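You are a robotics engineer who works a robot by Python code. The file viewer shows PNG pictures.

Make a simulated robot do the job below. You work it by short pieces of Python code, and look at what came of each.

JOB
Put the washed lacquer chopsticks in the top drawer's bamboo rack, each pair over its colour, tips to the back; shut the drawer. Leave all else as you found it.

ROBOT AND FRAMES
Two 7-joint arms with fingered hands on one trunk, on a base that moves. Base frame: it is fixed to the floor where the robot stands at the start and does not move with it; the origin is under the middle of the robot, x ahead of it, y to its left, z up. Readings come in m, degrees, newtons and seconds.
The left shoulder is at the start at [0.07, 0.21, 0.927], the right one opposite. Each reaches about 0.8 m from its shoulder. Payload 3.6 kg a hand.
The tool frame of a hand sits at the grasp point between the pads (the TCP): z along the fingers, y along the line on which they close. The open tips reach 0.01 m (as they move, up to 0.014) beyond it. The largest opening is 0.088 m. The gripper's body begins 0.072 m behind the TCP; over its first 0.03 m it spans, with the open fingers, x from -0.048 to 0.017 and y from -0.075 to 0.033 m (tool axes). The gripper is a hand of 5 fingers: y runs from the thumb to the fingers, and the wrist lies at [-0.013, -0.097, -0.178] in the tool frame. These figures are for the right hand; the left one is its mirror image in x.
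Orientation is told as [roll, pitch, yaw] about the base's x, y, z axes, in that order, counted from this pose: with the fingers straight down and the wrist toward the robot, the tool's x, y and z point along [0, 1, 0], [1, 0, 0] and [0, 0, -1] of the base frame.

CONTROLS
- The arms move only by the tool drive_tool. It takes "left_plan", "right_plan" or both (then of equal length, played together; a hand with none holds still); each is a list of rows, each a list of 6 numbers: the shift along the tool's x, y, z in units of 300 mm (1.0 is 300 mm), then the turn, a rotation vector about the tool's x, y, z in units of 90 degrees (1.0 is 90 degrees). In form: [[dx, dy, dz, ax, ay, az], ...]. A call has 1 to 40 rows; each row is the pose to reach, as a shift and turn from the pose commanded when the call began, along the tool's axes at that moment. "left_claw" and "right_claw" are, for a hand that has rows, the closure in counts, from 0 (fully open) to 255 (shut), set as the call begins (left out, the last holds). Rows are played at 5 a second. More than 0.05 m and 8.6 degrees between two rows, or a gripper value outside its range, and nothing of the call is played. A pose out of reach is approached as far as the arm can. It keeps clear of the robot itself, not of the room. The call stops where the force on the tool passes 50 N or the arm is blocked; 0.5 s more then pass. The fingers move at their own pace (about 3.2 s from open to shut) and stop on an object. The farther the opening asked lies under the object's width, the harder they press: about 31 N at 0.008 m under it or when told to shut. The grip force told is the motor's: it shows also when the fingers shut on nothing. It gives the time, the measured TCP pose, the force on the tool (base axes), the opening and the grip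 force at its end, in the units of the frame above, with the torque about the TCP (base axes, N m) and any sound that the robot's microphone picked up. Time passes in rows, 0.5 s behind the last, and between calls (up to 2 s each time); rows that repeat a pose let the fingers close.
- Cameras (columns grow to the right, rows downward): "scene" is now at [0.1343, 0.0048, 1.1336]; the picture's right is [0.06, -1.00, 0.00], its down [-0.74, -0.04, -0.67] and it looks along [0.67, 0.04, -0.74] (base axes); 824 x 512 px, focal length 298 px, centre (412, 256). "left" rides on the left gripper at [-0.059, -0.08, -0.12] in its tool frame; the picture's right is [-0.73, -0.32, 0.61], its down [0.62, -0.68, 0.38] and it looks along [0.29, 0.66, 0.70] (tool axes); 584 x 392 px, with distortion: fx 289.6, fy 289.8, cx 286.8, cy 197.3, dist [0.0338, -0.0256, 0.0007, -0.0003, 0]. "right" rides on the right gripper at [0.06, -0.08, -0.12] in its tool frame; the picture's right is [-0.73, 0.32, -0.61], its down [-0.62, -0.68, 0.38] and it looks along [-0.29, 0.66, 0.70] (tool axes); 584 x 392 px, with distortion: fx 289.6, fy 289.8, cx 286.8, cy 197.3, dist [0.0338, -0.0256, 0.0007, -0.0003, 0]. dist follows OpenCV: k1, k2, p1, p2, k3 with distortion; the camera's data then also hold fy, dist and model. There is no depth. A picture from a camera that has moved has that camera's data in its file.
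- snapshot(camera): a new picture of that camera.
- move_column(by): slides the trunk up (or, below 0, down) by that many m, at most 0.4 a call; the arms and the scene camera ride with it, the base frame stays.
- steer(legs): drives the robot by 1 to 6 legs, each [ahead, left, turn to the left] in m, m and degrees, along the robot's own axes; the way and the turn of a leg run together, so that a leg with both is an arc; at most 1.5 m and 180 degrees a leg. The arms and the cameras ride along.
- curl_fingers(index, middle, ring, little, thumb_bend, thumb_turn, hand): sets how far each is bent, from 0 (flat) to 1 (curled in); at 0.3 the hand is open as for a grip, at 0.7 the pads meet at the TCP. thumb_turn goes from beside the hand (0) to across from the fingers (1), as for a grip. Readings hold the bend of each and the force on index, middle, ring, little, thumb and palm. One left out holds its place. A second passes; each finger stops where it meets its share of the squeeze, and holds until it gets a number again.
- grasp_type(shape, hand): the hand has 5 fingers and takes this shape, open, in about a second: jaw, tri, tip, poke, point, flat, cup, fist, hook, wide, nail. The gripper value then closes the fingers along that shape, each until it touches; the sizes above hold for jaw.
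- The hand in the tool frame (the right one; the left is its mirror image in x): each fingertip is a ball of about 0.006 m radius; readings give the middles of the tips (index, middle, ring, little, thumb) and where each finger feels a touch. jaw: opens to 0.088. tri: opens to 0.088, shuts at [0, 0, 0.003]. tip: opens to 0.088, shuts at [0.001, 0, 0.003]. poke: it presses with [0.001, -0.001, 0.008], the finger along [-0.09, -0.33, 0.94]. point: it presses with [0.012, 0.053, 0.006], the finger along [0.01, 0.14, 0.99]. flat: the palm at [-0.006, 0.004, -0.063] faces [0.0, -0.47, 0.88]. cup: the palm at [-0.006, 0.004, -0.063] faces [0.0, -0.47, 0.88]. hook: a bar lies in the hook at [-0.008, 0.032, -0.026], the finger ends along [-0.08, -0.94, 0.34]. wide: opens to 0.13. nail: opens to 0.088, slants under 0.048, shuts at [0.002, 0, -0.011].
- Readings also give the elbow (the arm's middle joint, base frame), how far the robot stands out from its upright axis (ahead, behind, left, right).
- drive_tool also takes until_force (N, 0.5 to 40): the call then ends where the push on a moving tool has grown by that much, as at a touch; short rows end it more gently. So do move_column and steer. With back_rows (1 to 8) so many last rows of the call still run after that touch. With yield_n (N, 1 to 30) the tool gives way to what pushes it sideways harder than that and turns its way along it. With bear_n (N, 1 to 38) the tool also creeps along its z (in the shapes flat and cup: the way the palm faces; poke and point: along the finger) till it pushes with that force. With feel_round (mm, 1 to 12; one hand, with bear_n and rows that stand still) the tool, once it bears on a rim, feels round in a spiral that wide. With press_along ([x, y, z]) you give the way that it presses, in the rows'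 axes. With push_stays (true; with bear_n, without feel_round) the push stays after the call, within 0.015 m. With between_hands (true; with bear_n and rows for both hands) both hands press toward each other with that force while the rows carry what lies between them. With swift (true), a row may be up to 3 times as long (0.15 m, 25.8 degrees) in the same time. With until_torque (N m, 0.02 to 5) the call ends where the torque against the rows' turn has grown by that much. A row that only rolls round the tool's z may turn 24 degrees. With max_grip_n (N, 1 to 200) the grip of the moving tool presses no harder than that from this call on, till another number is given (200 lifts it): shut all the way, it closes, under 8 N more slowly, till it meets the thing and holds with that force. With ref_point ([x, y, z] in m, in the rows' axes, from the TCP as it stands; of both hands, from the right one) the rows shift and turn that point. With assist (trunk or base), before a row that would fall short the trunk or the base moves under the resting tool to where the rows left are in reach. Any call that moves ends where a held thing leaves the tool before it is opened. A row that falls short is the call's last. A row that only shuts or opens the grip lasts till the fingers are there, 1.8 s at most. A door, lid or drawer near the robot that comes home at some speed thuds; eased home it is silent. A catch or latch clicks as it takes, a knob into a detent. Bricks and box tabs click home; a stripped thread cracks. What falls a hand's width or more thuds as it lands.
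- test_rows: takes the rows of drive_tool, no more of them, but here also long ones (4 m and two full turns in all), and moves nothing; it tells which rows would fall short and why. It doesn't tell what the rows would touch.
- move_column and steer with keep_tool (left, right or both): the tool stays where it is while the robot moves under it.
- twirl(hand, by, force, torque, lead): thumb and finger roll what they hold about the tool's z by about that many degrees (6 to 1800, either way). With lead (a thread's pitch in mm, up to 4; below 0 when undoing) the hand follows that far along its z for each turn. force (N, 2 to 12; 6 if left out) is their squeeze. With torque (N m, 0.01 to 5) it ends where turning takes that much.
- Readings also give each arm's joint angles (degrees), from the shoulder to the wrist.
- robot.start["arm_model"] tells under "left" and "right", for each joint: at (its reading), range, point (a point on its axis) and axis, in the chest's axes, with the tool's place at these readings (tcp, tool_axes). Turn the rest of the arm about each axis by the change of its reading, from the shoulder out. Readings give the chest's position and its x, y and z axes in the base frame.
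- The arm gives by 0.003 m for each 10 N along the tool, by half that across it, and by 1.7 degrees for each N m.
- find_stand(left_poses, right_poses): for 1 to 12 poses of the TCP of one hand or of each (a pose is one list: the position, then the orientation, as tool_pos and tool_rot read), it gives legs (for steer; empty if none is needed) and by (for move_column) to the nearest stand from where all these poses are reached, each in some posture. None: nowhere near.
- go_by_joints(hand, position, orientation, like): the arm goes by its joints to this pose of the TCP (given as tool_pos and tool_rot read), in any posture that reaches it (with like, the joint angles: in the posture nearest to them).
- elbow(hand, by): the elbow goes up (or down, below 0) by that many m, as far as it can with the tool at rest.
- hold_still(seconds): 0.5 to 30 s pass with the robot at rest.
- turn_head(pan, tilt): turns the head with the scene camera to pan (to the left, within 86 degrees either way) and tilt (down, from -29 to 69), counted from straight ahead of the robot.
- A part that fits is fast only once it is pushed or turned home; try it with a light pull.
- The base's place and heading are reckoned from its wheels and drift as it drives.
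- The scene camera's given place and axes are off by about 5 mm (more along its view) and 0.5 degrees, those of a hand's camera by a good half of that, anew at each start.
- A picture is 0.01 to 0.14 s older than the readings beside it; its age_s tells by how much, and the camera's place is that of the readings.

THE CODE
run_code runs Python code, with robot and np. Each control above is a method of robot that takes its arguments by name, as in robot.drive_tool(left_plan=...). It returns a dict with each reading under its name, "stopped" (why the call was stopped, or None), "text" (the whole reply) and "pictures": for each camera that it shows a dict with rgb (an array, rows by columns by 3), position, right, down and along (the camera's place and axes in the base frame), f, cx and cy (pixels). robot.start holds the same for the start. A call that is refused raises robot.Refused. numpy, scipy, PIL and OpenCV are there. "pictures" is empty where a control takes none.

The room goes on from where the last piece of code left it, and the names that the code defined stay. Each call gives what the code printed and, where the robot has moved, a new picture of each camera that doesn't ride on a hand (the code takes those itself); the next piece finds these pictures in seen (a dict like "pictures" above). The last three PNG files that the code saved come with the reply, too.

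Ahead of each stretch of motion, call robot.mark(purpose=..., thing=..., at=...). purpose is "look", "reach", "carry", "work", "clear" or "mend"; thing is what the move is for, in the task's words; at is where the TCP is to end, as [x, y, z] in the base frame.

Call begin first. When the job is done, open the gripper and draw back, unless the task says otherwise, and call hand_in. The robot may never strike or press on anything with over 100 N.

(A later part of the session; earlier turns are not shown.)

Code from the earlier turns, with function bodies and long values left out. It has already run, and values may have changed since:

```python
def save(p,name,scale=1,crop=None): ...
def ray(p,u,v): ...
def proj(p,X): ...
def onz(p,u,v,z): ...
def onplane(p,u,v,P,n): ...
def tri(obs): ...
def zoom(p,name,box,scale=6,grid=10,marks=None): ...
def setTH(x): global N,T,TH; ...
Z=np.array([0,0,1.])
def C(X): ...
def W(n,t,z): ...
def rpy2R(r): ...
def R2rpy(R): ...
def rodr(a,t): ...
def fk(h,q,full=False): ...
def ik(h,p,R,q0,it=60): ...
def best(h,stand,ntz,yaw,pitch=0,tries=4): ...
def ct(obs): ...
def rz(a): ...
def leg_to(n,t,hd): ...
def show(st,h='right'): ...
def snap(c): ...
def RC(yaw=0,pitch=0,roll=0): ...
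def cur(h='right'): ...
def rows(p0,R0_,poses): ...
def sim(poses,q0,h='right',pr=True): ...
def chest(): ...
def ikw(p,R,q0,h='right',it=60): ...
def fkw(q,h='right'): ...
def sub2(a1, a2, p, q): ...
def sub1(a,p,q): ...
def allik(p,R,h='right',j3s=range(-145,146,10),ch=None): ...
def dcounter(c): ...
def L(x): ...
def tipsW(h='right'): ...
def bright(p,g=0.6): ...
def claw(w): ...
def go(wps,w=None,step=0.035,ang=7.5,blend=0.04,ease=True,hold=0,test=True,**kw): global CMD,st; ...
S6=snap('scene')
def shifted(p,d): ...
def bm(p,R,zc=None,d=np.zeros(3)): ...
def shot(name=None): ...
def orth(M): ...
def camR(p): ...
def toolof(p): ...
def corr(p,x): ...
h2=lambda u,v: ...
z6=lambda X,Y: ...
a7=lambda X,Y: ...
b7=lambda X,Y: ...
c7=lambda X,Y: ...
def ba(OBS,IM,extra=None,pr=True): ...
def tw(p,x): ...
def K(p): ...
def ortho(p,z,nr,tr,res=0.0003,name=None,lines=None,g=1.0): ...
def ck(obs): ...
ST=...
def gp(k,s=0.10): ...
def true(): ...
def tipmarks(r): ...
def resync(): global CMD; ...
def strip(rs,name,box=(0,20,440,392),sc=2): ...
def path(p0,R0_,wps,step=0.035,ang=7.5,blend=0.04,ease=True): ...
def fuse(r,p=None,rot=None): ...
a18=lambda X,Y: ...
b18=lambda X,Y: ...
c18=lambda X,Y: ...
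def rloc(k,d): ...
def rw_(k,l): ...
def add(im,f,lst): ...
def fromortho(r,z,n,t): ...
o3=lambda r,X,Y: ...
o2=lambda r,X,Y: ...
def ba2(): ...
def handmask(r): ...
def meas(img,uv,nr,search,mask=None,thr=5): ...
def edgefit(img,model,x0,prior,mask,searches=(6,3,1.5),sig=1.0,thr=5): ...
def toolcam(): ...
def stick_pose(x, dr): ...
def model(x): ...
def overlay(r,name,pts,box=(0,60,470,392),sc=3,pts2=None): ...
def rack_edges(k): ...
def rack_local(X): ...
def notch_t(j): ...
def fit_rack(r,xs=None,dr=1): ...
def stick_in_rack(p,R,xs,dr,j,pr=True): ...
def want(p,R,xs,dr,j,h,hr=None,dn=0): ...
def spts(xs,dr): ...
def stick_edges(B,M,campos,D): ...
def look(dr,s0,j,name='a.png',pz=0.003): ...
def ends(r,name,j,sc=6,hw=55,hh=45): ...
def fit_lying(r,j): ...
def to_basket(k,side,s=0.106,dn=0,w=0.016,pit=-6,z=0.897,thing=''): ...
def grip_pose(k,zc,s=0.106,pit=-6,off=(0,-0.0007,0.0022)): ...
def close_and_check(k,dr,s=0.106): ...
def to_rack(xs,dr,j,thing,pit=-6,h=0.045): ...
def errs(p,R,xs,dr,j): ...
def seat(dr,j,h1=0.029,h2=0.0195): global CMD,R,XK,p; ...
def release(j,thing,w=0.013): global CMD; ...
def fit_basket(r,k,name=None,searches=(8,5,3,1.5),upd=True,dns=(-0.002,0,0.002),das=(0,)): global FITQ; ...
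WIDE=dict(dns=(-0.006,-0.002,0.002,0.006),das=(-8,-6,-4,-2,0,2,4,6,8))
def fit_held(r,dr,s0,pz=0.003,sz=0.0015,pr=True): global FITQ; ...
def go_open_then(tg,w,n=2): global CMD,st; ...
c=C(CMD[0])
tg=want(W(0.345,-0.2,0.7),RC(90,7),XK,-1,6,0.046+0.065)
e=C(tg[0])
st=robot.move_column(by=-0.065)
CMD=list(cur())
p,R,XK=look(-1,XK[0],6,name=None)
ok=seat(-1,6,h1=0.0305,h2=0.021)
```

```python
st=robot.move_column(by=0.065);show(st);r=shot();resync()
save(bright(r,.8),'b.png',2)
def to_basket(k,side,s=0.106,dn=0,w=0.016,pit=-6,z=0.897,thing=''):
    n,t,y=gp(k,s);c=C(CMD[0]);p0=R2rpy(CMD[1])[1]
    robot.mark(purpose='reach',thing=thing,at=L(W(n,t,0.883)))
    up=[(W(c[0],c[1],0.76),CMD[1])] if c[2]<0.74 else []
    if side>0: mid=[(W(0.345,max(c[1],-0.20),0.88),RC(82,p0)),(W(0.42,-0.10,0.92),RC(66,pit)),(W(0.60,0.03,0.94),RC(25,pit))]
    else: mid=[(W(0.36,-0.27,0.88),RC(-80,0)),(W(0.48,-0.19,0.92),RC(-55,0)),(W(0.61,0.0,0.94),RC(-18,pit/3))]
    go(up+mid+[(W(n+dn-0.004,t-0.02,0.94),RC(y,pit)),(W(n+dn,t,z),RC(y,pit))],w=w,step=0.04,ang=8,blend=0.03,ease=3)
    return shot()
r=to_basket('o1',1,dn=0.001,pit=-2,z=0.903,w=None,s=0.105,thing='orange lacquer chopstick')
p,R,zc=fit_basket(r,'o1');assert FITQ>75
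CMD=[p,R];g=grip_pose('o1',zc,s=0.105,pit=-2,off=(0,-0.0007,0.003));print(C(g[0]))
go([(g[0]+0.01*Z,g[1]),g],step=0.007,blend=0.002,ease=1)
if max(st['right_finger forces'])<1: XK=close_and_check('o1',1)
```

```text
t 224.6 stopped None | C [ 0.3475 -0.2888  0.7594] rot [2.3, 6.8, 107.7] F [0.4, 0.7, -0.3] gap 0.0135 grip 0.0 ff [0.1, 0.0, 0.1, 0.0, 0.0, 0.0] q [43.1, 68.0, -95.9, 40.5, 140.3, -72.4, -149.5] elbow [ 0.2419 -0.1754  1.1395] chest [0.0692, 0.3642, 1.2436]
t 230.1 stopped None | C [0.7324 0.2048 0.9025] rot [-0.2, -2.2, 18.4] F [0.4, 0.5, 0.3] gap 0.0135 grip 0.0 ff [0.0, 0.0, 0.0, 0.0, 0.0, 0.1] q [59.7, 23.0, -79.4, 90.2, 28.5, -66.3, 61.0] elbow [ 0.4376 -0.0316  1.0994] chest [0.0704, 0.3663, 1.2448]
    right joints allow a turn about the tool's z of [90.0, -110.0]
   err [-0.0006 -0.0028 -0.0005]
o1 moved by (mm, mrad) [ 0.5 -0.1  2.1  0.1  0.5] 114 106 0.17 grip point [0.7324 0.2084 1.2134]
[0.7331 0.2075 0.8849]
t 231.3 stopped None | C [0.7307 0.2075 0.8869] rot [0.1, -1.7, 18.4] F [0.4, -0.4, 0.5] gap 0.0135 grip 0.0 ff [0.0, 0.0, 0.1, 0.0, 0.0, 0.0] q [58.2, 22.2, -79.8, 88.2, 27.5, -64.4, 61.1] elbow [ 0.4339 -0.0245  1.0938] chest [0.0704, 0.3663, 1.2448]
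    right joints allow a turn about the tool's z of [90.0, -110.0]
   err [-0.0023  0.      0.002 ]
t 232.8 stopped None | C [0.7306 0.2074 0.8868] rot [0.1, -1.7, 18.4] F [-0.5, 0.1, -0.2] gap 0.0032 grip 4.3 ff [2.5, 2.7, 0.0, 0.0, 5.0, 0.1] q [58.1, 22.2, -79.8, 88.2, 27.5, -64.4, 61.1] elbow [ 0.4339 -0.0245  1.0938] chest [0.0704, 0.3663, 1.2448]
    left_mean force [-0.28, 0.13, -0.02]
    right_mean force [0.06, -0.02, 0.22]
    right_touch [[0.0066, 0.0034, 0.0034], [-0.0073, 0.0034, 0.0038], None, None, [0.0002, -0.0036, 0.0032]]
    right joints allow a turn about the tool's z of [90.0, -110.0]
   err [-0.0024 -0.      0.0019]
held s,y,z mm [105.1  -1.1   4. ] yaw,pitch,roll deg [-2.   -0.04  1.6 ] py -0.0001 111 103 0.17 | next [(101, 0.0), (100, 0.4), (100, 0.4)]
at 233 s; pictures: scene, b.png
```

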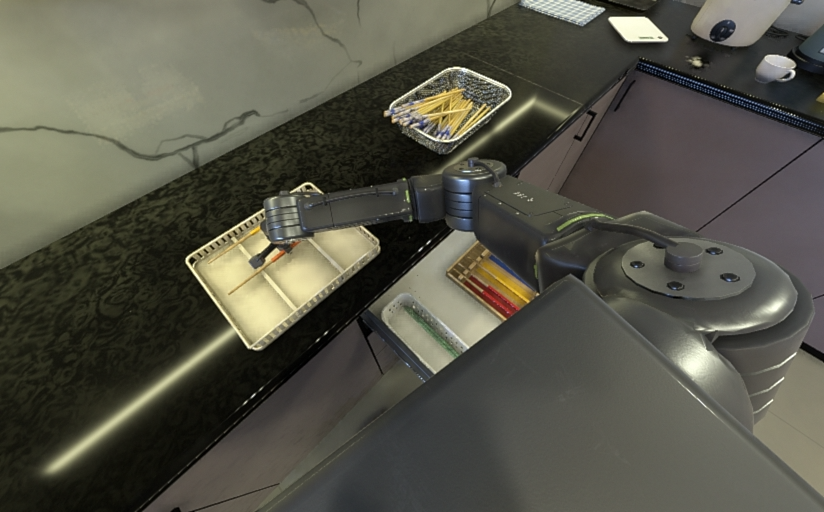

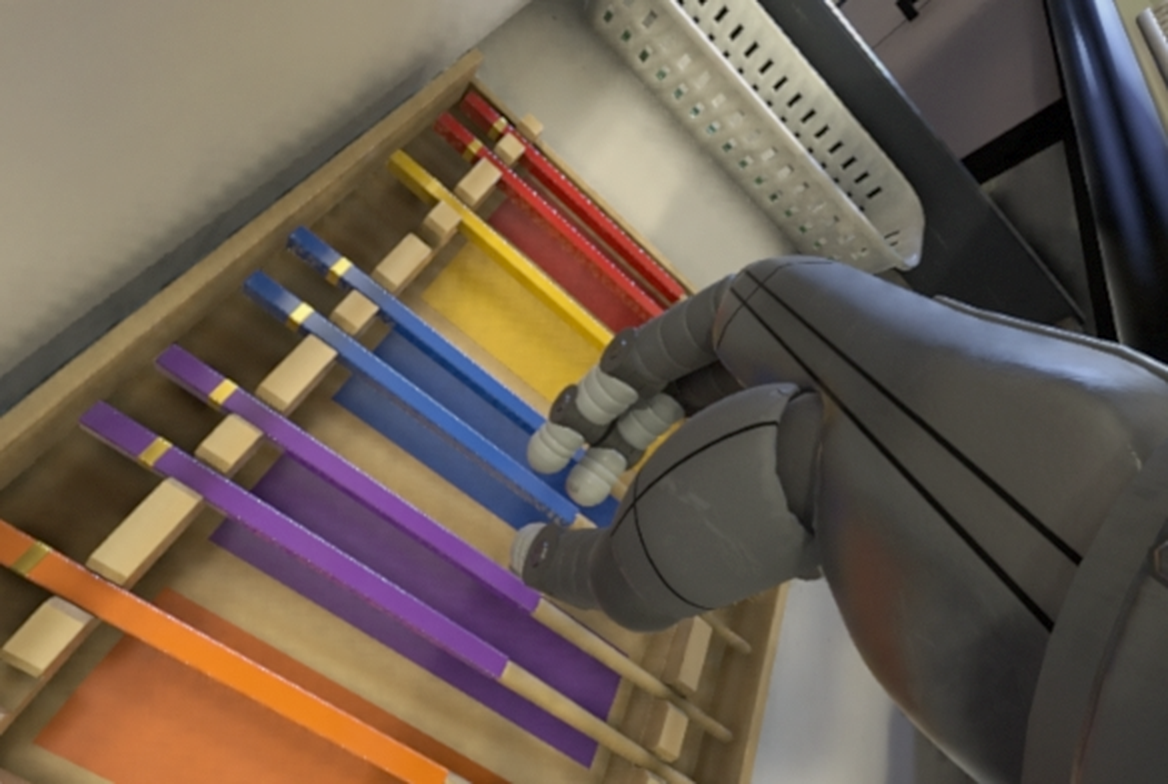

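```python
print('drawer side',C(onz(K(S6),*z6(560,158),0.668)),C(onz(K(S6),*z6(1145,528),0.668)))
resync()
to_rack(XK,1,9,'orange lacquer chopstick',pit=-2,h=0.044)
assert not st['stopped']
p,R,XK=look(1,XK[0],9,name=None)
assert FITQ>70
ok=seat(1,9,h1=0.030,h2=0.0205);print(ok)
```

```text
drawer side [ 0.5826 -0.4399  0.668 ] [ 0.2228 -0.4423  0.668 ]
t 240.7 stopped None | C [ 0.348  -0.374   0.7182] rot [0.3, -1.8, -74.3] F [0.5, -0.5, -0.4] gap 0.003 grip 4.2 ff [2.3, 2.5, 0.0, 0.0, 5.0, 0.1] q [29.7, 72.8, -89.9, 66.1, 29.0, -37.3, 130.4] elbow [ 0.2037 -0.1819  1.1409] chest [0.0709, 0.3634, 1.2435]
    right_touch [[0.0079, 0.0026, 0.0022], [-0.007, 0.0026, 0.0032], None, None, [-0.0003, -0.005, 0.0033]]
    right joints allow a turn about the tool's z of [60.0, -40.0]
   err [ 0.0008  0.0027 -0.0015]
held s,y,z mm [104.8  -1.5   3.7] yaw,pitch,roll deg [-1.13  1.19  1.16] py -0.0012 113 101 0.2 | next [(99, 1.2), (98, 1.2), (98, 1.2)]
rack fit [1.1 0.7 0.5 0.6 1.  1.1] 71 69 0.15 pose-cmd [ 1.3  3.3 -0.9]
mm: mid n 1.7 | front dt 4.6 h 41.5 | rear dt 2.6 h 46.2 | roll 0.6
t 241.9 stopped None | C [ 0.3468 -0.3783  0.7035] rot [-1.1, -2.0, -73.9] F [0.2, -0.5, -0.6] gap 0.0028 grip 4.9 ff [2.9, 2.8, 0.1, 0.0, 5.6, 0.1] q [29.4, 69.4, -90.2, 60.7, 30.8, -36.1, 127.6] elbow [ 0.2171 -0.1728  1.1284] chest [0.071, 0.3635, 1.2435]
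    right_touch [[0.007, 0.0031, 0.0029], [-0.0079, 0.0031, 0.0026], None, None, [0.0003, -0.0032, 0.0032]]
    right joints allow a turn about the tool's z of [50.0, -40.0]
   err [-0.0002 -0.0011 -0.0019]
held s,y,z mm [104.9  -0.8   4.6] yaw,pitch,roll deg [0.02 0.4  0.55] py -0.0001 115 104 0.19 | next [(100, 0.4), (100, 0.4), (100, 0.4)]
rack fit [1.  1.7 1.2 0.5 1.  1.1] 58 57 0.16 pose-cmd [ 1.1  0.2 -0.4]
mm: mid n 1.0 | front dt 1.3 h 29.7 | rear dt -3.3 h 27.2 | roll 1.4
t 242.9 stopped None | C [ 0.3458 -0.378   0.697 ] rot [-0.5, -2.0, -72.6] F [-0.6, 0.9, -1.0] gap 0.0029 grip 5.2 ff [2.8, 2.6, 0.1, 0.2, 5.7, 0.1] q [28.1, 68.4, -90.0, 58.7, 28.5, -33.6, 129.2] elbow [ 0.2151 -0.1728  1.1213] chest [0.071, 0.3635, 1.2435]
    right_touch [[0.0067, 0.0028, 0.0029], [-0.0069, 0.0032, 0.0025], None, None, [-0.0005, -0.0038, 0.0028]]
    right joints allow a turn about the tool's z of [50.0, -30.0]
   err [-0.0012 -0.0015  0.0002]
held s,y,z mm [104.6  -1.2   3.9] yaw,pitch,roll deg [0.33 1.22 1.07] py -0.0004 93 87 0.2 | next [(84, 1.2), (84, 1.2), (83, 1.2)]
rack fit [ 0.9  1.5  0.2 -0.1  0.2  2.8] 44 44 0.18 pose-cmd [-0.9 -0.9  0.5]
mm: mid n -0.6 | front dt -0.3 h 20.7 | rear dt -1.0 h 23.3 | roll 0.9
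True
at 243 s; pictures: scene, a.png
```

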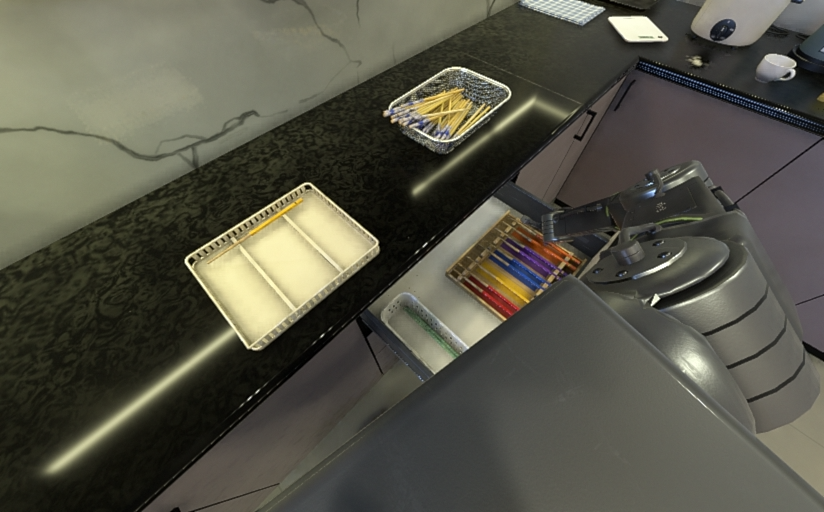

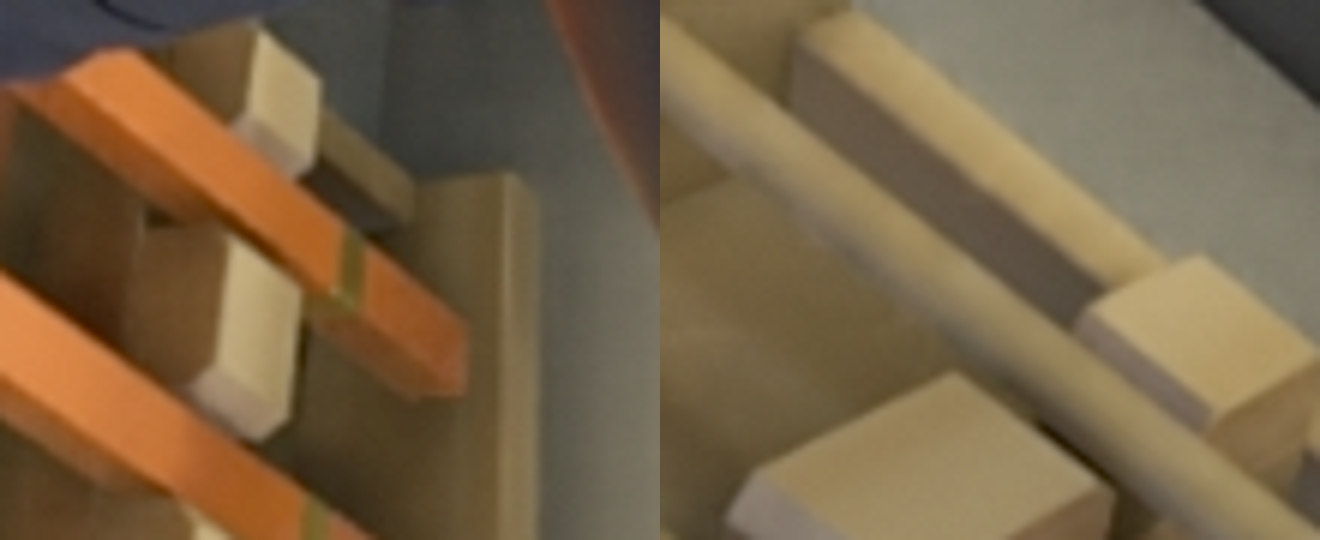

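```python
release(9,'orange lacquer chopstick',w=0.014)
r=to_basket('y1',-1,dn=-0.008,pit=-6,z=0.908,w=None,s=0.108,thing='yellow lacquer chopstick')
p,R,zc=fit_basket(r,'y1','a.png');print(st['right_fingertips'])
```

```text
t 244.6 stopped None | C [ 0.3458 -0.378   0.6969] rot [-0.5, -2.0, -72.6] F [-0.4, -0.6, -1.6] gap 0.0129 grip 0.1 ff [0.0, 0.1, 0.0, 0.1, 0.0, 0.1] q [28.1, 68.3, -90.0, 58.6, 28.5, -33.6, 129.2] elbow [ 0.2151 -0.1728  1.1213] chest [0.0709, 0.3635, 1.2435]
    left_mean force [-0.08, 0.19, 0.09]
    right_mean force [0.13, 0.21, 0.07]
    right joints allow a turn about the tool's z of [50.0, -30.0]
   err [-0.0004 -0.0006 -0.0005]
lying mm: mid n, dt front, h front, dt rear, h rear [-0.6 -0.  17.9  0.1 18.5] 105 99 0.22
t 251.3 stopped None | C [0.8197 0.2043 0.9061] rot [-0.1, -6.0, 18.4] F [-0.5, 0.6, -0.2] gap 0.013 grip 0.0 ff [0.0, 0.0, 0.1, 0.1, 0.1, 0.0] q [63.0, 12.4, -76.8, 65.6, 30.7, -54.0, 51.4] elbow [0.467  0.0205 1.1113] chest [0.0712, 0.3664, 1.245]
    right joints allow a turn about the tool's z of [60.0, -60.0]
   err [ 0.0006  0.0008 -0.0019]
y1 moved by (mm, mrad) [-0.7  1.7  0.8  0.1 -1.5] 116 113 0.09 grip point [0.8263 0.2031 1.4129]
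[[0.0069, 0.0135, 0.0033], [-0.007, 0.0135, 0.0038], [-0.0208, -0.0063, -0.0455], [-0.0312, -0.0073, -0.0515], [-0.0005, -0.0141, 0.0023]]
at 251 s; pictures: scene, b.png, a.png
```

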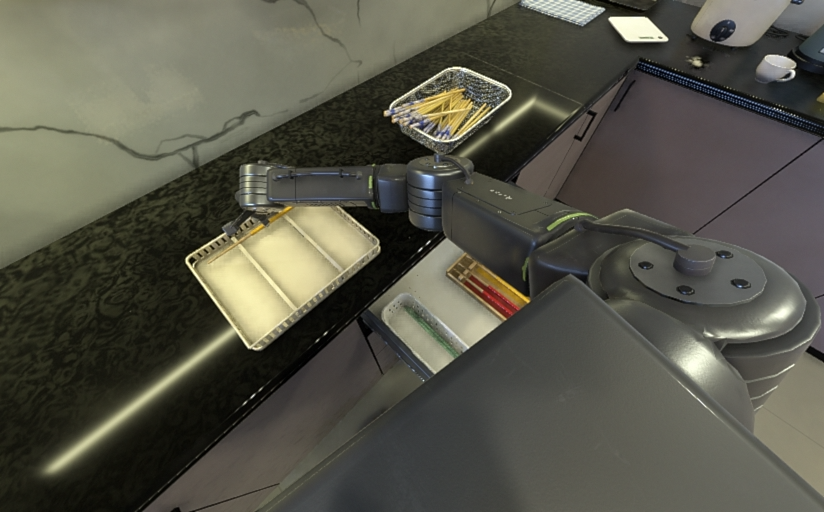

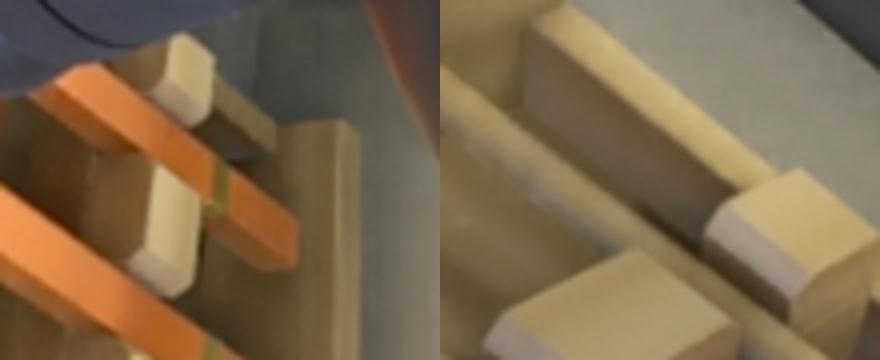

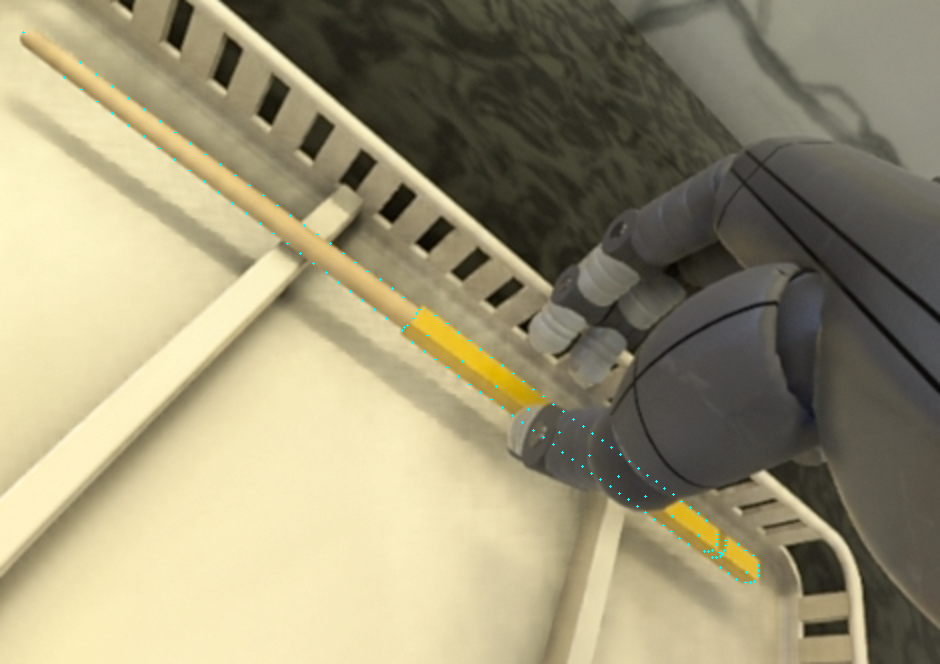

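```python
print('rim',C(onz(K(fuse(r)),165,112.5,0.894)),C(onz(K(fuse(r)),165,112.5,0.897)))
FB=np.array([0,0.0135,0.0035])
CMD=[p,R];n,t,y=gp('y1',.107);Rg=RC(y,-7);top=zc+0.0035
go([(W(n+0.007,t,top+0.0035)-Rg@FB,Rg),(W(n-0.007,t,top+0.002)-Rg@FB,Rg)],step=0.004,blend=0.001,ease=0)
r=shot();ST['y1']=tuple((a[0]-0.013,a[1]) for a in ST['y1'])
p,R,zc=fit_basket(r,'y1','a.png',**WIDE);print(C(p+R@FB))
```

```text
rim [0.8558 0.2932 0.894 ] [0.8526 0.2923 0.897 ]
t 253.4 stopped None | C [0.8059 0.2019 0.8912] rot [-0.1, -6.9, 18.5] F [2.1, 0.8, 3.3] gap 0.0131 grip 0.1 ff [0.0, 3.7, 0.0, 0.1, 0.1, 0.0] q [60.4, 14.5, -77.0, 69.5, 26.9, -53.9, 54.3] elbow [0.4539 0.0096 1.0963] chest [0.0714, 0.3649, 1.245]
    right_touch [None, [-0.009, 0.0125, 0.0093], None, None, None]
    right joints allow a turn about the tool's z of [70.0, -70.0]
   err [ 0.0004 -0.0019  0.002 ]
y1 moved by (mm, mrad) [  1.3  -0.8 -13.6  -0.9  -1. ] 111 108 0.2 grip point [0.8147 0.2024 0.6311]
[0.8198 0.2021 0.8891]
at 253 s; pictures: scene, a.png
```

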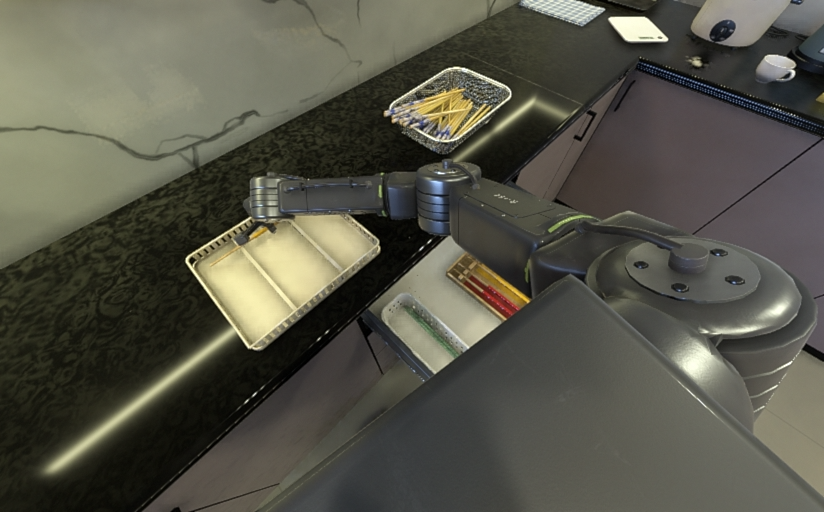

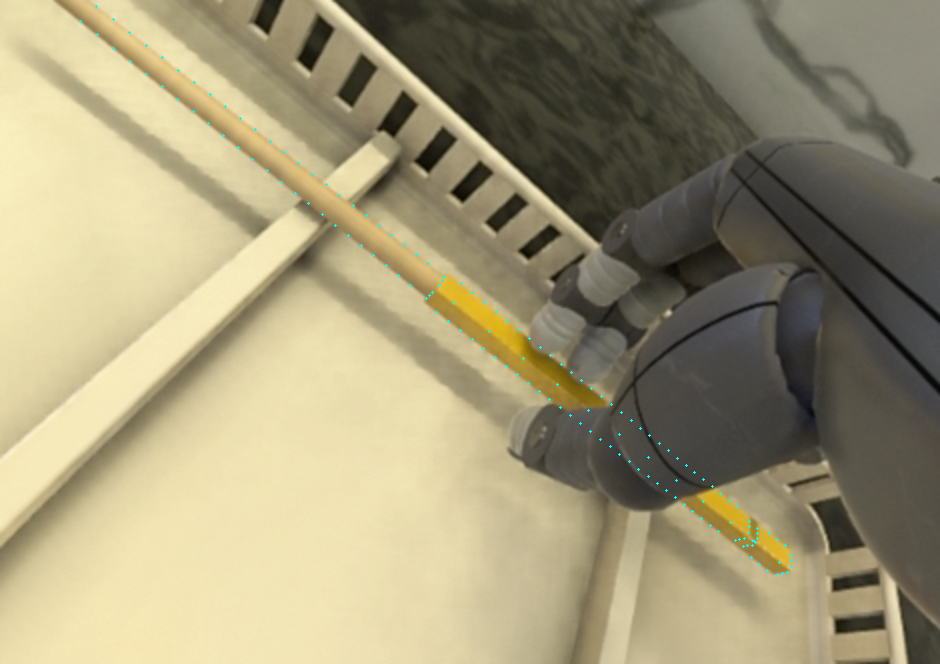

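```python
CMD=[p-0.001*Z,R];g=grip_pose('y1',zc,s=0.105,pit=-4,off=(0,0.0005,0.003));print(C(g[0]))
go([(p+W(0.0005,0,0.003),R),(g[0]+0.008*Z,g[1]),g],step=0.005,ang=3,blend=0.001,ease=0)
if max(st['right_finger forces'])<1: XK=close_and_check('y1',1)
```

```text
[0.814  0.2013 0.8838]
t 254.8 stopped None | C [0.8141 0.2008 0.8858] rot [0.2, -3.8, 18.2] F [0.3, -0.3, 0.2] gap 0.0131 grip 0.1 ff [0.0, 0.0, 0.0, 0.1, 0.0, 0.1] q [61.4, 11.7, -76.5, 63.0, 31.6, -53.0, 50.0] elbow [0.464  0.0266 1.105 ] chest [0.0695, 0.3659, 1.244]
    right joints allow a turn about the tool's z of [60.0, -60.0]
   err [ 0.0001 -0.0005  0.002 ]
t 256.6 stopped None | C [0.8132 0.2016 0.8856] rot [0.2, -3.8, 18.2] F [-0.7, 0.2, 1.1] gap 0.0001 grip 4.7 ff [3.5, 3.4, 0.0, 0.0, 7.0, 0.0] q [61.3, 11.8, -76.5, 63.3, 31.5, -53.1, 50.2] elbow [0.4623 0.0231 1.1021] chest [0.0694, 0.3659, 1.2441]
    left_mean force [-0.04, -0.16, -0.11]
    right_mean force [-0.07, -0.11, 0.36]
    right_touch [[0.0077, 0.003, 0.0035], [-0.0063, 0.003, 0.0041], None, None, [-0.0005, -0.0041, 0.0029]]
    right joints allow a turn about the tool's z of [60.0, -60.0]
   err [-0.0009  0.0002  0.0018]
held s,y,z mm [104.6  -1.4   3.2] yaw,pitch,roll deg [-2.83 -0.36  3.03] py -0.0006 112 112 0.17 | next [(110, -0.4), (110, -0.4), (110, -0.4)]
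at 257 s; pictures: scene
```

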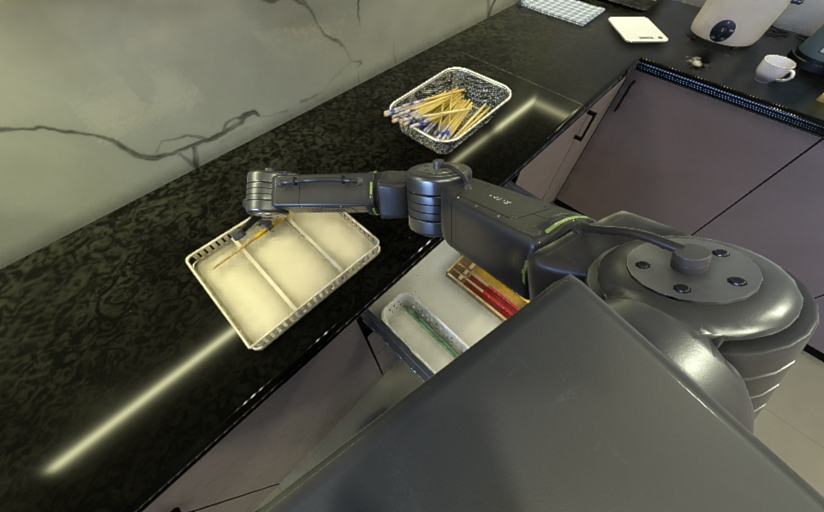

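```python
print(st['right_fingertips'])
robot.mark(purpose='carry',thing='yellow lacquer chopstick',at=L(W(0.346,-0.197,0.695)))
go([(CMD[0]+W(0,0,0.02),CMD[1]),(CMD[0]+W(-0.03,-0.005,0.035),CMD[1])],step=0.014,blend=0.01,ease=3)
XK=fit_held(shot(),1,XK[0]);print(st['right_fingertips'])
```

```text
[[0.0078, 0.0064, 0.0041], [-0.0068, 0.0073, 0.0045], [-0.0211, -0.0047, -0.0529], [-0.0307, -0.006, -0.0587], [0.0, -0.0098, 0.0029]]
t 258.5 stopped None | C [0.7823 0.1952 0.9189] rot [0.2, -3.8, 18.2] F [0.9, -0.2, -0.2] gap 0.0001 grip 5.1 ff [3.3, 3.3, 0.0, 0.1, 6.9, 0.0] q [62.3, 18.8, -76.6, 78.8, 31.3, -61.3, 54.8] elbow [ 0.4517 -0.0112  1.1106] chest [0.0694, 0.3657, 1.2445]
    right_touch [[0.0081, 0.0031, 0.0045], [-0.0069, 0.003, 0.0042], None, None, [0.0006, -0.0054, 0.0029]]
    right joints allow a turn about the tool's z of [80.0, -90.0]
   err [-0.0017 -0.0012  0.0001]
held s,y,z mm [104.4  -1.6   3.3] yaw,pitch,roll deg [-2.62  1.51  3.24] py -0.0012 109 109 0.12 | next [(108, 1.5), (108, 1.5), (108, 1.5)]
[[0.0078, 0.0064, 0.0041], [-0.0068, 0.0073, 0.0045], [-0.0209, -0.0045, -0.054], [-0.0309, -0.0046, -0.0579], [0.0, -0.0098, 0.0029]]
at 259 s; pictures: scene
```

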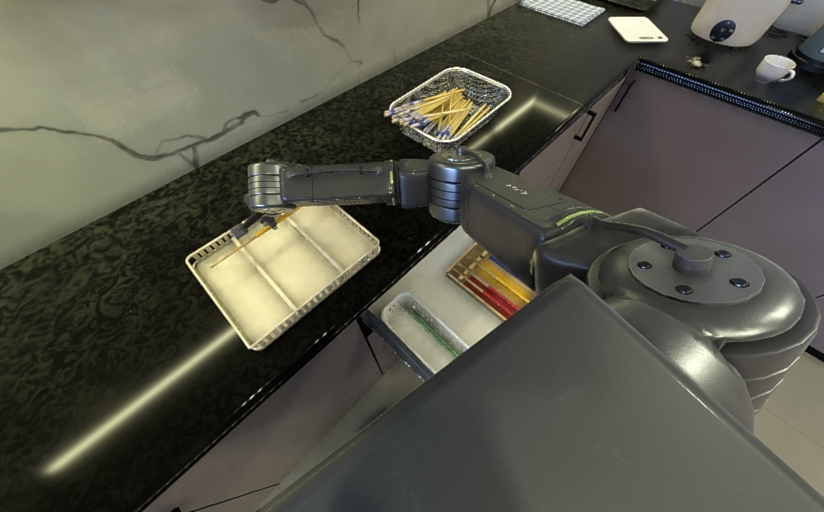

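```python
resync()
to_rack(XK,1,3,'yellow lacquer chopstick',pit=-1,h=0.044)
assert not st['stopped']
p,R,XK=look(1,XK[0],3,name=None)
assert FITQ>70
ok=seat(1,3,h1=0.030,h2=0.0205);print(ok)
```

```text
t 265.9 stopped None | C [ 0.3449 -0.199   0.7164] rot [-1.3, -1.0, -75.0] F [-0.7, 0.8, -0.5] gap 0.0001 grip 5.1 ff [3.3, 3.2, 0.0, 0.0, 6.6, 0.0] q [27.3, 72.7, -91.4, 99.8, 17.9, -67.7, 149.6] elbow [ 0.202  -0.179   1.1356] chest [0.0698, 0.3641, 1.2449]
    right_touch [[0.0084, 0.0013, 0.0038], [-0.0067, 0.0033, 0.0041], None, None, [0.0002, -0.0052, 0.0036]]
    right joints allow a turn about the tool's z of [60.0, -80.0]
   err [-0.0006 -0.0005 -0.0026]
held s,y,z mm [104.6  -2.    3. ] yaw,pitch,roll deg [-2.13  0.97  1.18] py -0.0014 103 99 0.22 | next [(97, 1.0), (97, 1.0), (97, 1.0)]
rack fit [0.9 0.4 0.2 0.3 1.8 2.3] 91 86 0.15 pose-cmd [-0.3 -0.8 -2.3]
mm: mid n -0.4 | front dt 0.0 h 42.6 | rear dt -1.0 h 41.1 | roll -0.3
t 266.8 stopped None | C [ 0.3451 -0.1979  0.7053] rot [-0.9, -1.0, -75.1] F [0.5, 0.8, 0.1] gap 0.0001 grip 5.0 ff [3.4, 3.2, 0.0, 0.0, 6.8, 0.0] q [26.3, 71.1, -91.4, 97.6, 16.7, -66.6, 151.0] elbow [ 0.2035 -0.1808  1.1318] chest [0.0698, 0.3641, 1.2449]
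    right_touch [[0.0074, 0.0023, 0.0031], [-0.0072, 0.0034, 0.0039], None, None, [-0.0001, -0.0052, 0.0036]]
    right joints allow a turn about the tool's z of [60.0, -90.0]
   err [-0.0004  0.0011  0.0006]
held s,y,z mm [104.5  -1.9   3.2] yaw,pitch,roll deg [-1.75  0.87  0.94] py -0.0012 108 103 0.24 | next [(101, 0.9), (101, 0.9), (101, 0.9)]
rack fit [ 0.5 -0.2  0.3 -0.3  1.4  1.9] 89 84 0.14 pose-cmd [-0.7  1.1  0.8]
mm: mid n -0.6 | front dt 1.9 h 30.6 | rear dt -0.4 h 30.4 | roll -0.0
t 268.1 stopped None | C [ 0.3456 -0.1967  0.6941] rot [-0.9, -0.9, -74.0] F [-0.6, -0.3, -0.7] gap 0.0001 grip 4.9 ff [3.5, 3.2, 0.0, 0.0, 6.7, 0.1] q [25.8, 69.5, -91.5, 95.2, 16.0, -65.3, 150.7] elbow [ 0.2052 -0.1796  1.1252] chest [0.0698, 0.3642, 1.2449]
    right_touch [[0.0081, 0.0018, 0.0041], [-0.0071, 0.003, 0.0039], None, None, [-0.0002, -0.0054, 0.0033]]
    right joints allow a turn about the tool's z of [60.0, -90.0]
   err [ 0.0001  0.0022 -0.0013]
held s,y,z mm [104.6  -1.9   3.3] yaw,pitch,roll deg [-1.79  0.87  1.29] py -0.0015 102 100 0.2 | next [(98, 0.9), (98, 0.9), (98, 0.9)]
rack fit [ 1.3 -0.3  1.2 -0.9  1.   1. ] 98 95 0.14 pose-cmd [0.6 0.5 0.1]
mm: mid n 0.4 | front dt 0.2 h 20.6 | rear dt 1.0 h 20.3 | roll -0.4
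True
at 268 s; pictures: scene, a.png
```

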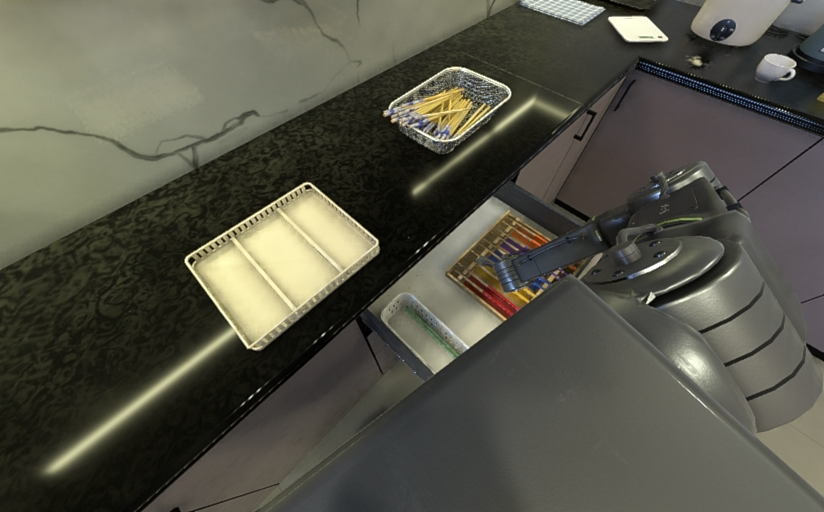

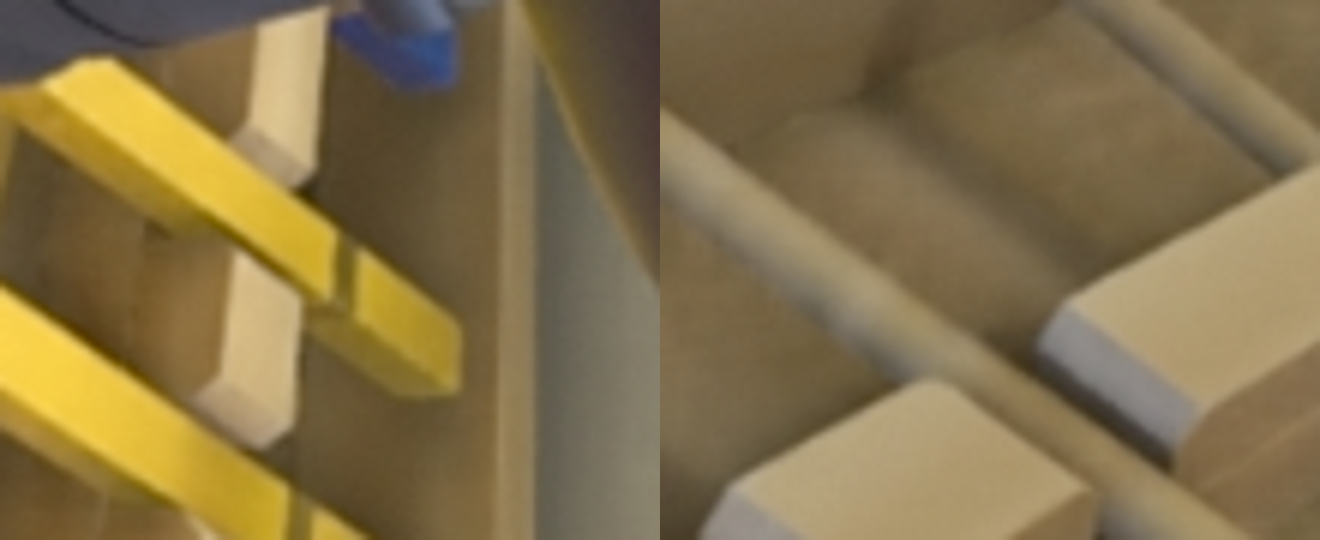

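```python
release(3,'yellow lacquer chopstick',w=0.014)
c=C(CMD[0])
for yw in (-25,0):
    wps=[(W(c[0],c[1],0.76),CMD[1]),(W(0.32,-0.25,0.87),RC(-50,0)),(W(0.12,-0.18,0.87),RC(yw,-3)),(W(0.095,-0.155,0.725),RC(yw,-6)),(W(0.472,-0.155,0.725),RC(yw,-12))]
    ps=path(*CMD,wps,0.04,8,0.03,1);print(yw,len(ps),robot.test_rows(right_plan=rows(*CMD,ps))['text'].split('\n')[0])
    for pp,RR in wps[1:]: print('   ',[q.round().astype(int).tolist() for q,mg in allik(pp,RR,j3s=[-85]) if q[0]<130])
```

```text
t 269.9 stopped None | C [ 0.3454 -0.1964  0.6939] rot [-0.9, -0.9, -74.0] F [0.3, 0.4, -0.3] gap 0.0154 grip 0.0 ff [0.1, 0.1, 0.0, 0.1, 0.0, 0.1] q [25.7, 69.5, -91.5, 95.2, 15.9, -65.3, 150.8] elbow [ 0.2052 -0.1796  1.1252] chest [0.0698, 0.3642, 1.2449]
    left_mean force [0.09, 0.0, 0.08]
    right_mean force [0.03, 0.15, -0.16]
    right joints allow a turn about the tool's z of [60.0, -90.0]
   err [-0.0007  0.0019 -0.0016]
lying mm: mid n, dt front, h front, dt rear, h rear [ 0.   0.2 17.9  0.  17.4] 96 86 0.25
-25 27 every row is in reach
    [[20, 109, -85, 119, -8, -33, 134]]
    [[-40, 105, -85, 114, 103, 76, -1]]
    [[-30, 76, -85, 88, 104, 70, -5]]
    [[23, 70, -85, 94, -34, -40, 129], [23, 70, -85, 94, 146, 40, -51]]
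0 28 every row is in reach
    [[20, 109, -85, 119, -8, -33, 134]]
    [[-39, 105, -85, 105, 84, 74, -7]]
    [[-29, 77, -85, 78, 82, 67, -7]]
    [[23, 72, -85, 85, -79, -20, 157], [23, 72, -85, 85, 101, 21, -23]]
at 270 s; pictures: scene, b.png
```

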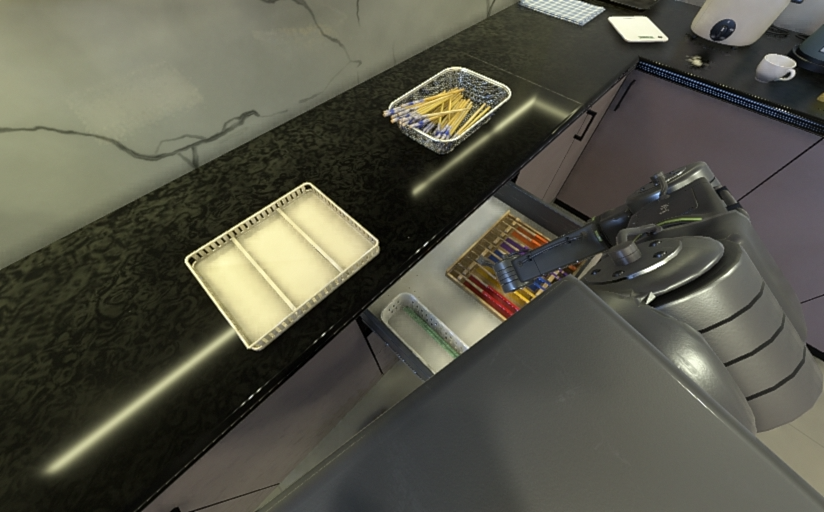

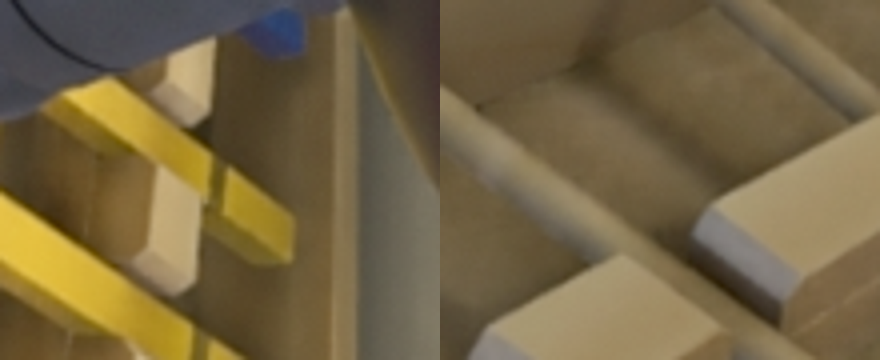

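```python
robot.mark(purpose='reach',thing='top drawer handle',at=L(W(0.10,-0.155,0.725)))
go([(W(c[0],c[1],0.76),CMD[1]),(W(0.32,-0.25,0.87),RC(-45,0))],step=0.035,ang=8,blend=0.03,ease=2)
r=shot();save(bright(r,.8),'a.png',2);S=snap('scene');zoom(bright(S,.8),'b.png',(430,200,600,330),7)
wps=[(W(0.12,-0.18,0.87),RC(-5,-3)),(W(0.095,-0.155,0.725),RC(0,-6)),(W(0.472,-0.155,0.725),RC(0,-12))]
print(robot.test_rows(right_plan=rows(*CMD,path(*CMD,wps,0.04,8,0.03,1)))['text'].split('\n')[0])
```

```text
t 272.5 stopped None | C [ 0.3188 -0.2495  0.8693] rot [-0.1, -0.1, -28.1] F [0.2, 0.6, -0.3] gap 0.015 grip 0.1 ff [0.0, 0.0, 0.1, 0.0, 0.1, 0.0] q [29.3, 109.3, -92.9, 117.9, -11.1, -29.3, 129.4] elbow [ 0.1086 -0.176   1.3065] chest [0.0688, 0.3631, 1.2453]
    right joints allow a turn about the tool's z of [80.0, -30.0]
   err [-0.0012  0.0005 -0.0007]
every row is in reach
at 272 s; pictures: scene, a.png, b.png
```

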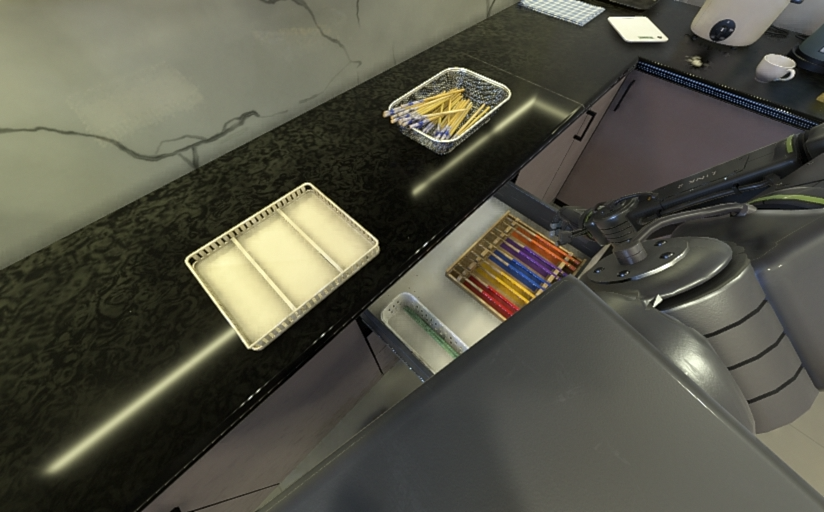

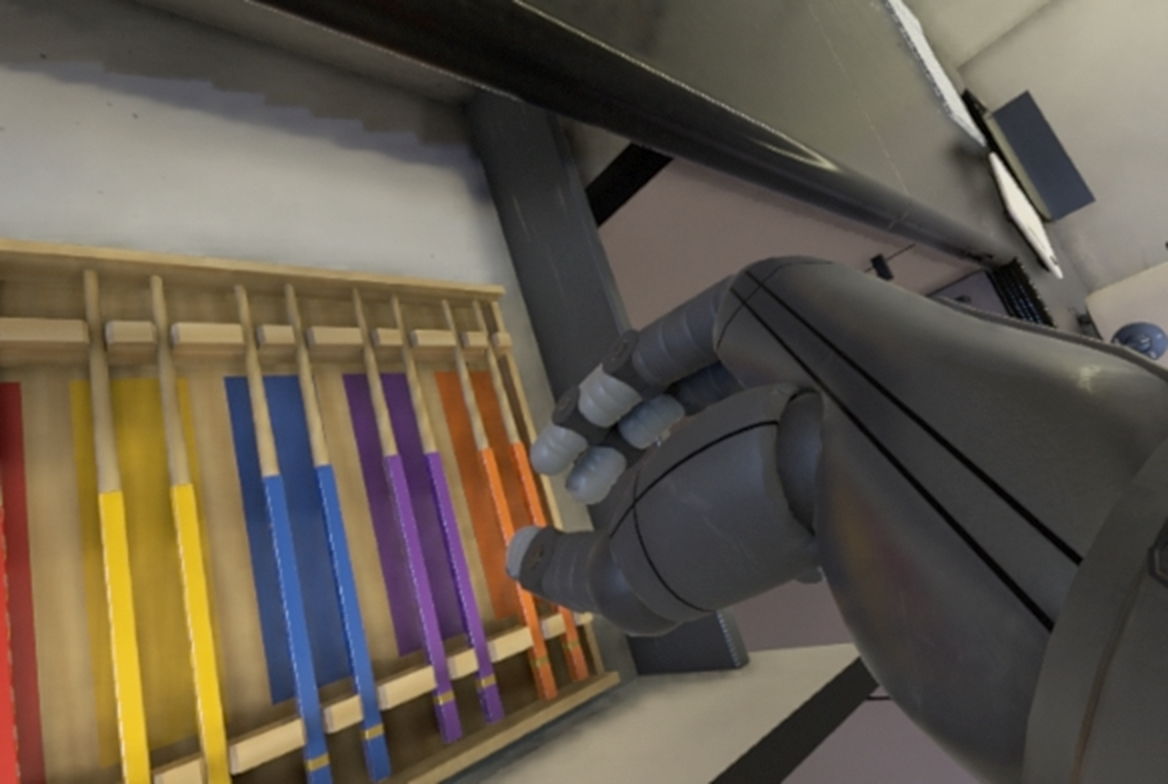

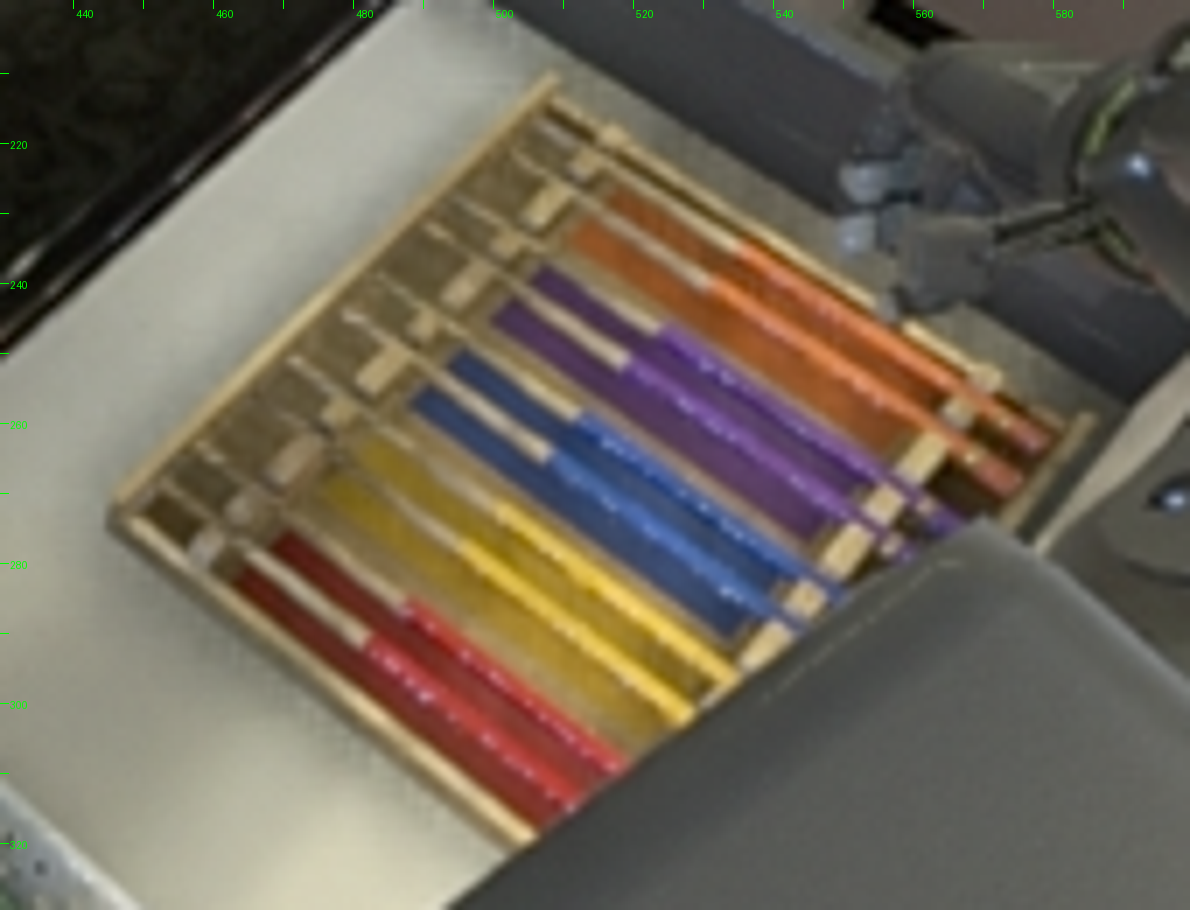

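```python
resync()
go([(W(0.11,-0.18,0.872),RC(-5,-3)),(W(0.103,-0.155,0.725),RC(0,-6))],step=0.03,ang=7,blend=0.03,ease=2)
r=shot();save(bright(r,.7),'a.png',2)
print(robot.test_rows(right_plan=rows(*CMD,path(*CMD,[(W(0.475,-0.155,0.725),RC(0,-12))],0.015,8,0.03,3)))['text'].split('\n')[0])
```

```text
right hand would fall short: row 12, 13, 14, 15 (row 12: joint 2, 3 at its end (1 is at the shoulder); short by 0.019 m and 1.0 degrees; another posture of the arm reaches the last pose; with assist the robot looks for a place from which the rows are in reach)
right fingertips at the last pose, as now bent (base frame): [[0.156, -0.107, 0.723], [0.16, -0.12, 0.723], [0.142, -0.141, 0.77], [0.143, -0.15, 0.776], [0.133, -0.122, 0.721]]
Traceback (most recent call last):
  File "code90", line 3, in <module>
    go([(W(0.11,-0.18,0.872),RC(-5,-3)),(W(0.103,-0.155,0.725),RC(0,-6))],step=0.03,ang=7,blend=0.03,ease=2)
    ~~^^^^^^^^^^^^^^^^^^^^^^^^^^^^^^^^^^^^^^^^^^^^^^^^^^^^^^^^^^^^^^^^^^^^^^^^^^^^^^^^^^^^^^^^^^^^^^^^^^^^^^
  File "code16", line 12, in go
    if 'would fall short' in t: print(t);raise Exception('short')
                                         ^^^^^^^^^^^^^^^^^^^^^^^^
Exception: short
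at 272 s; pictures: scene
```

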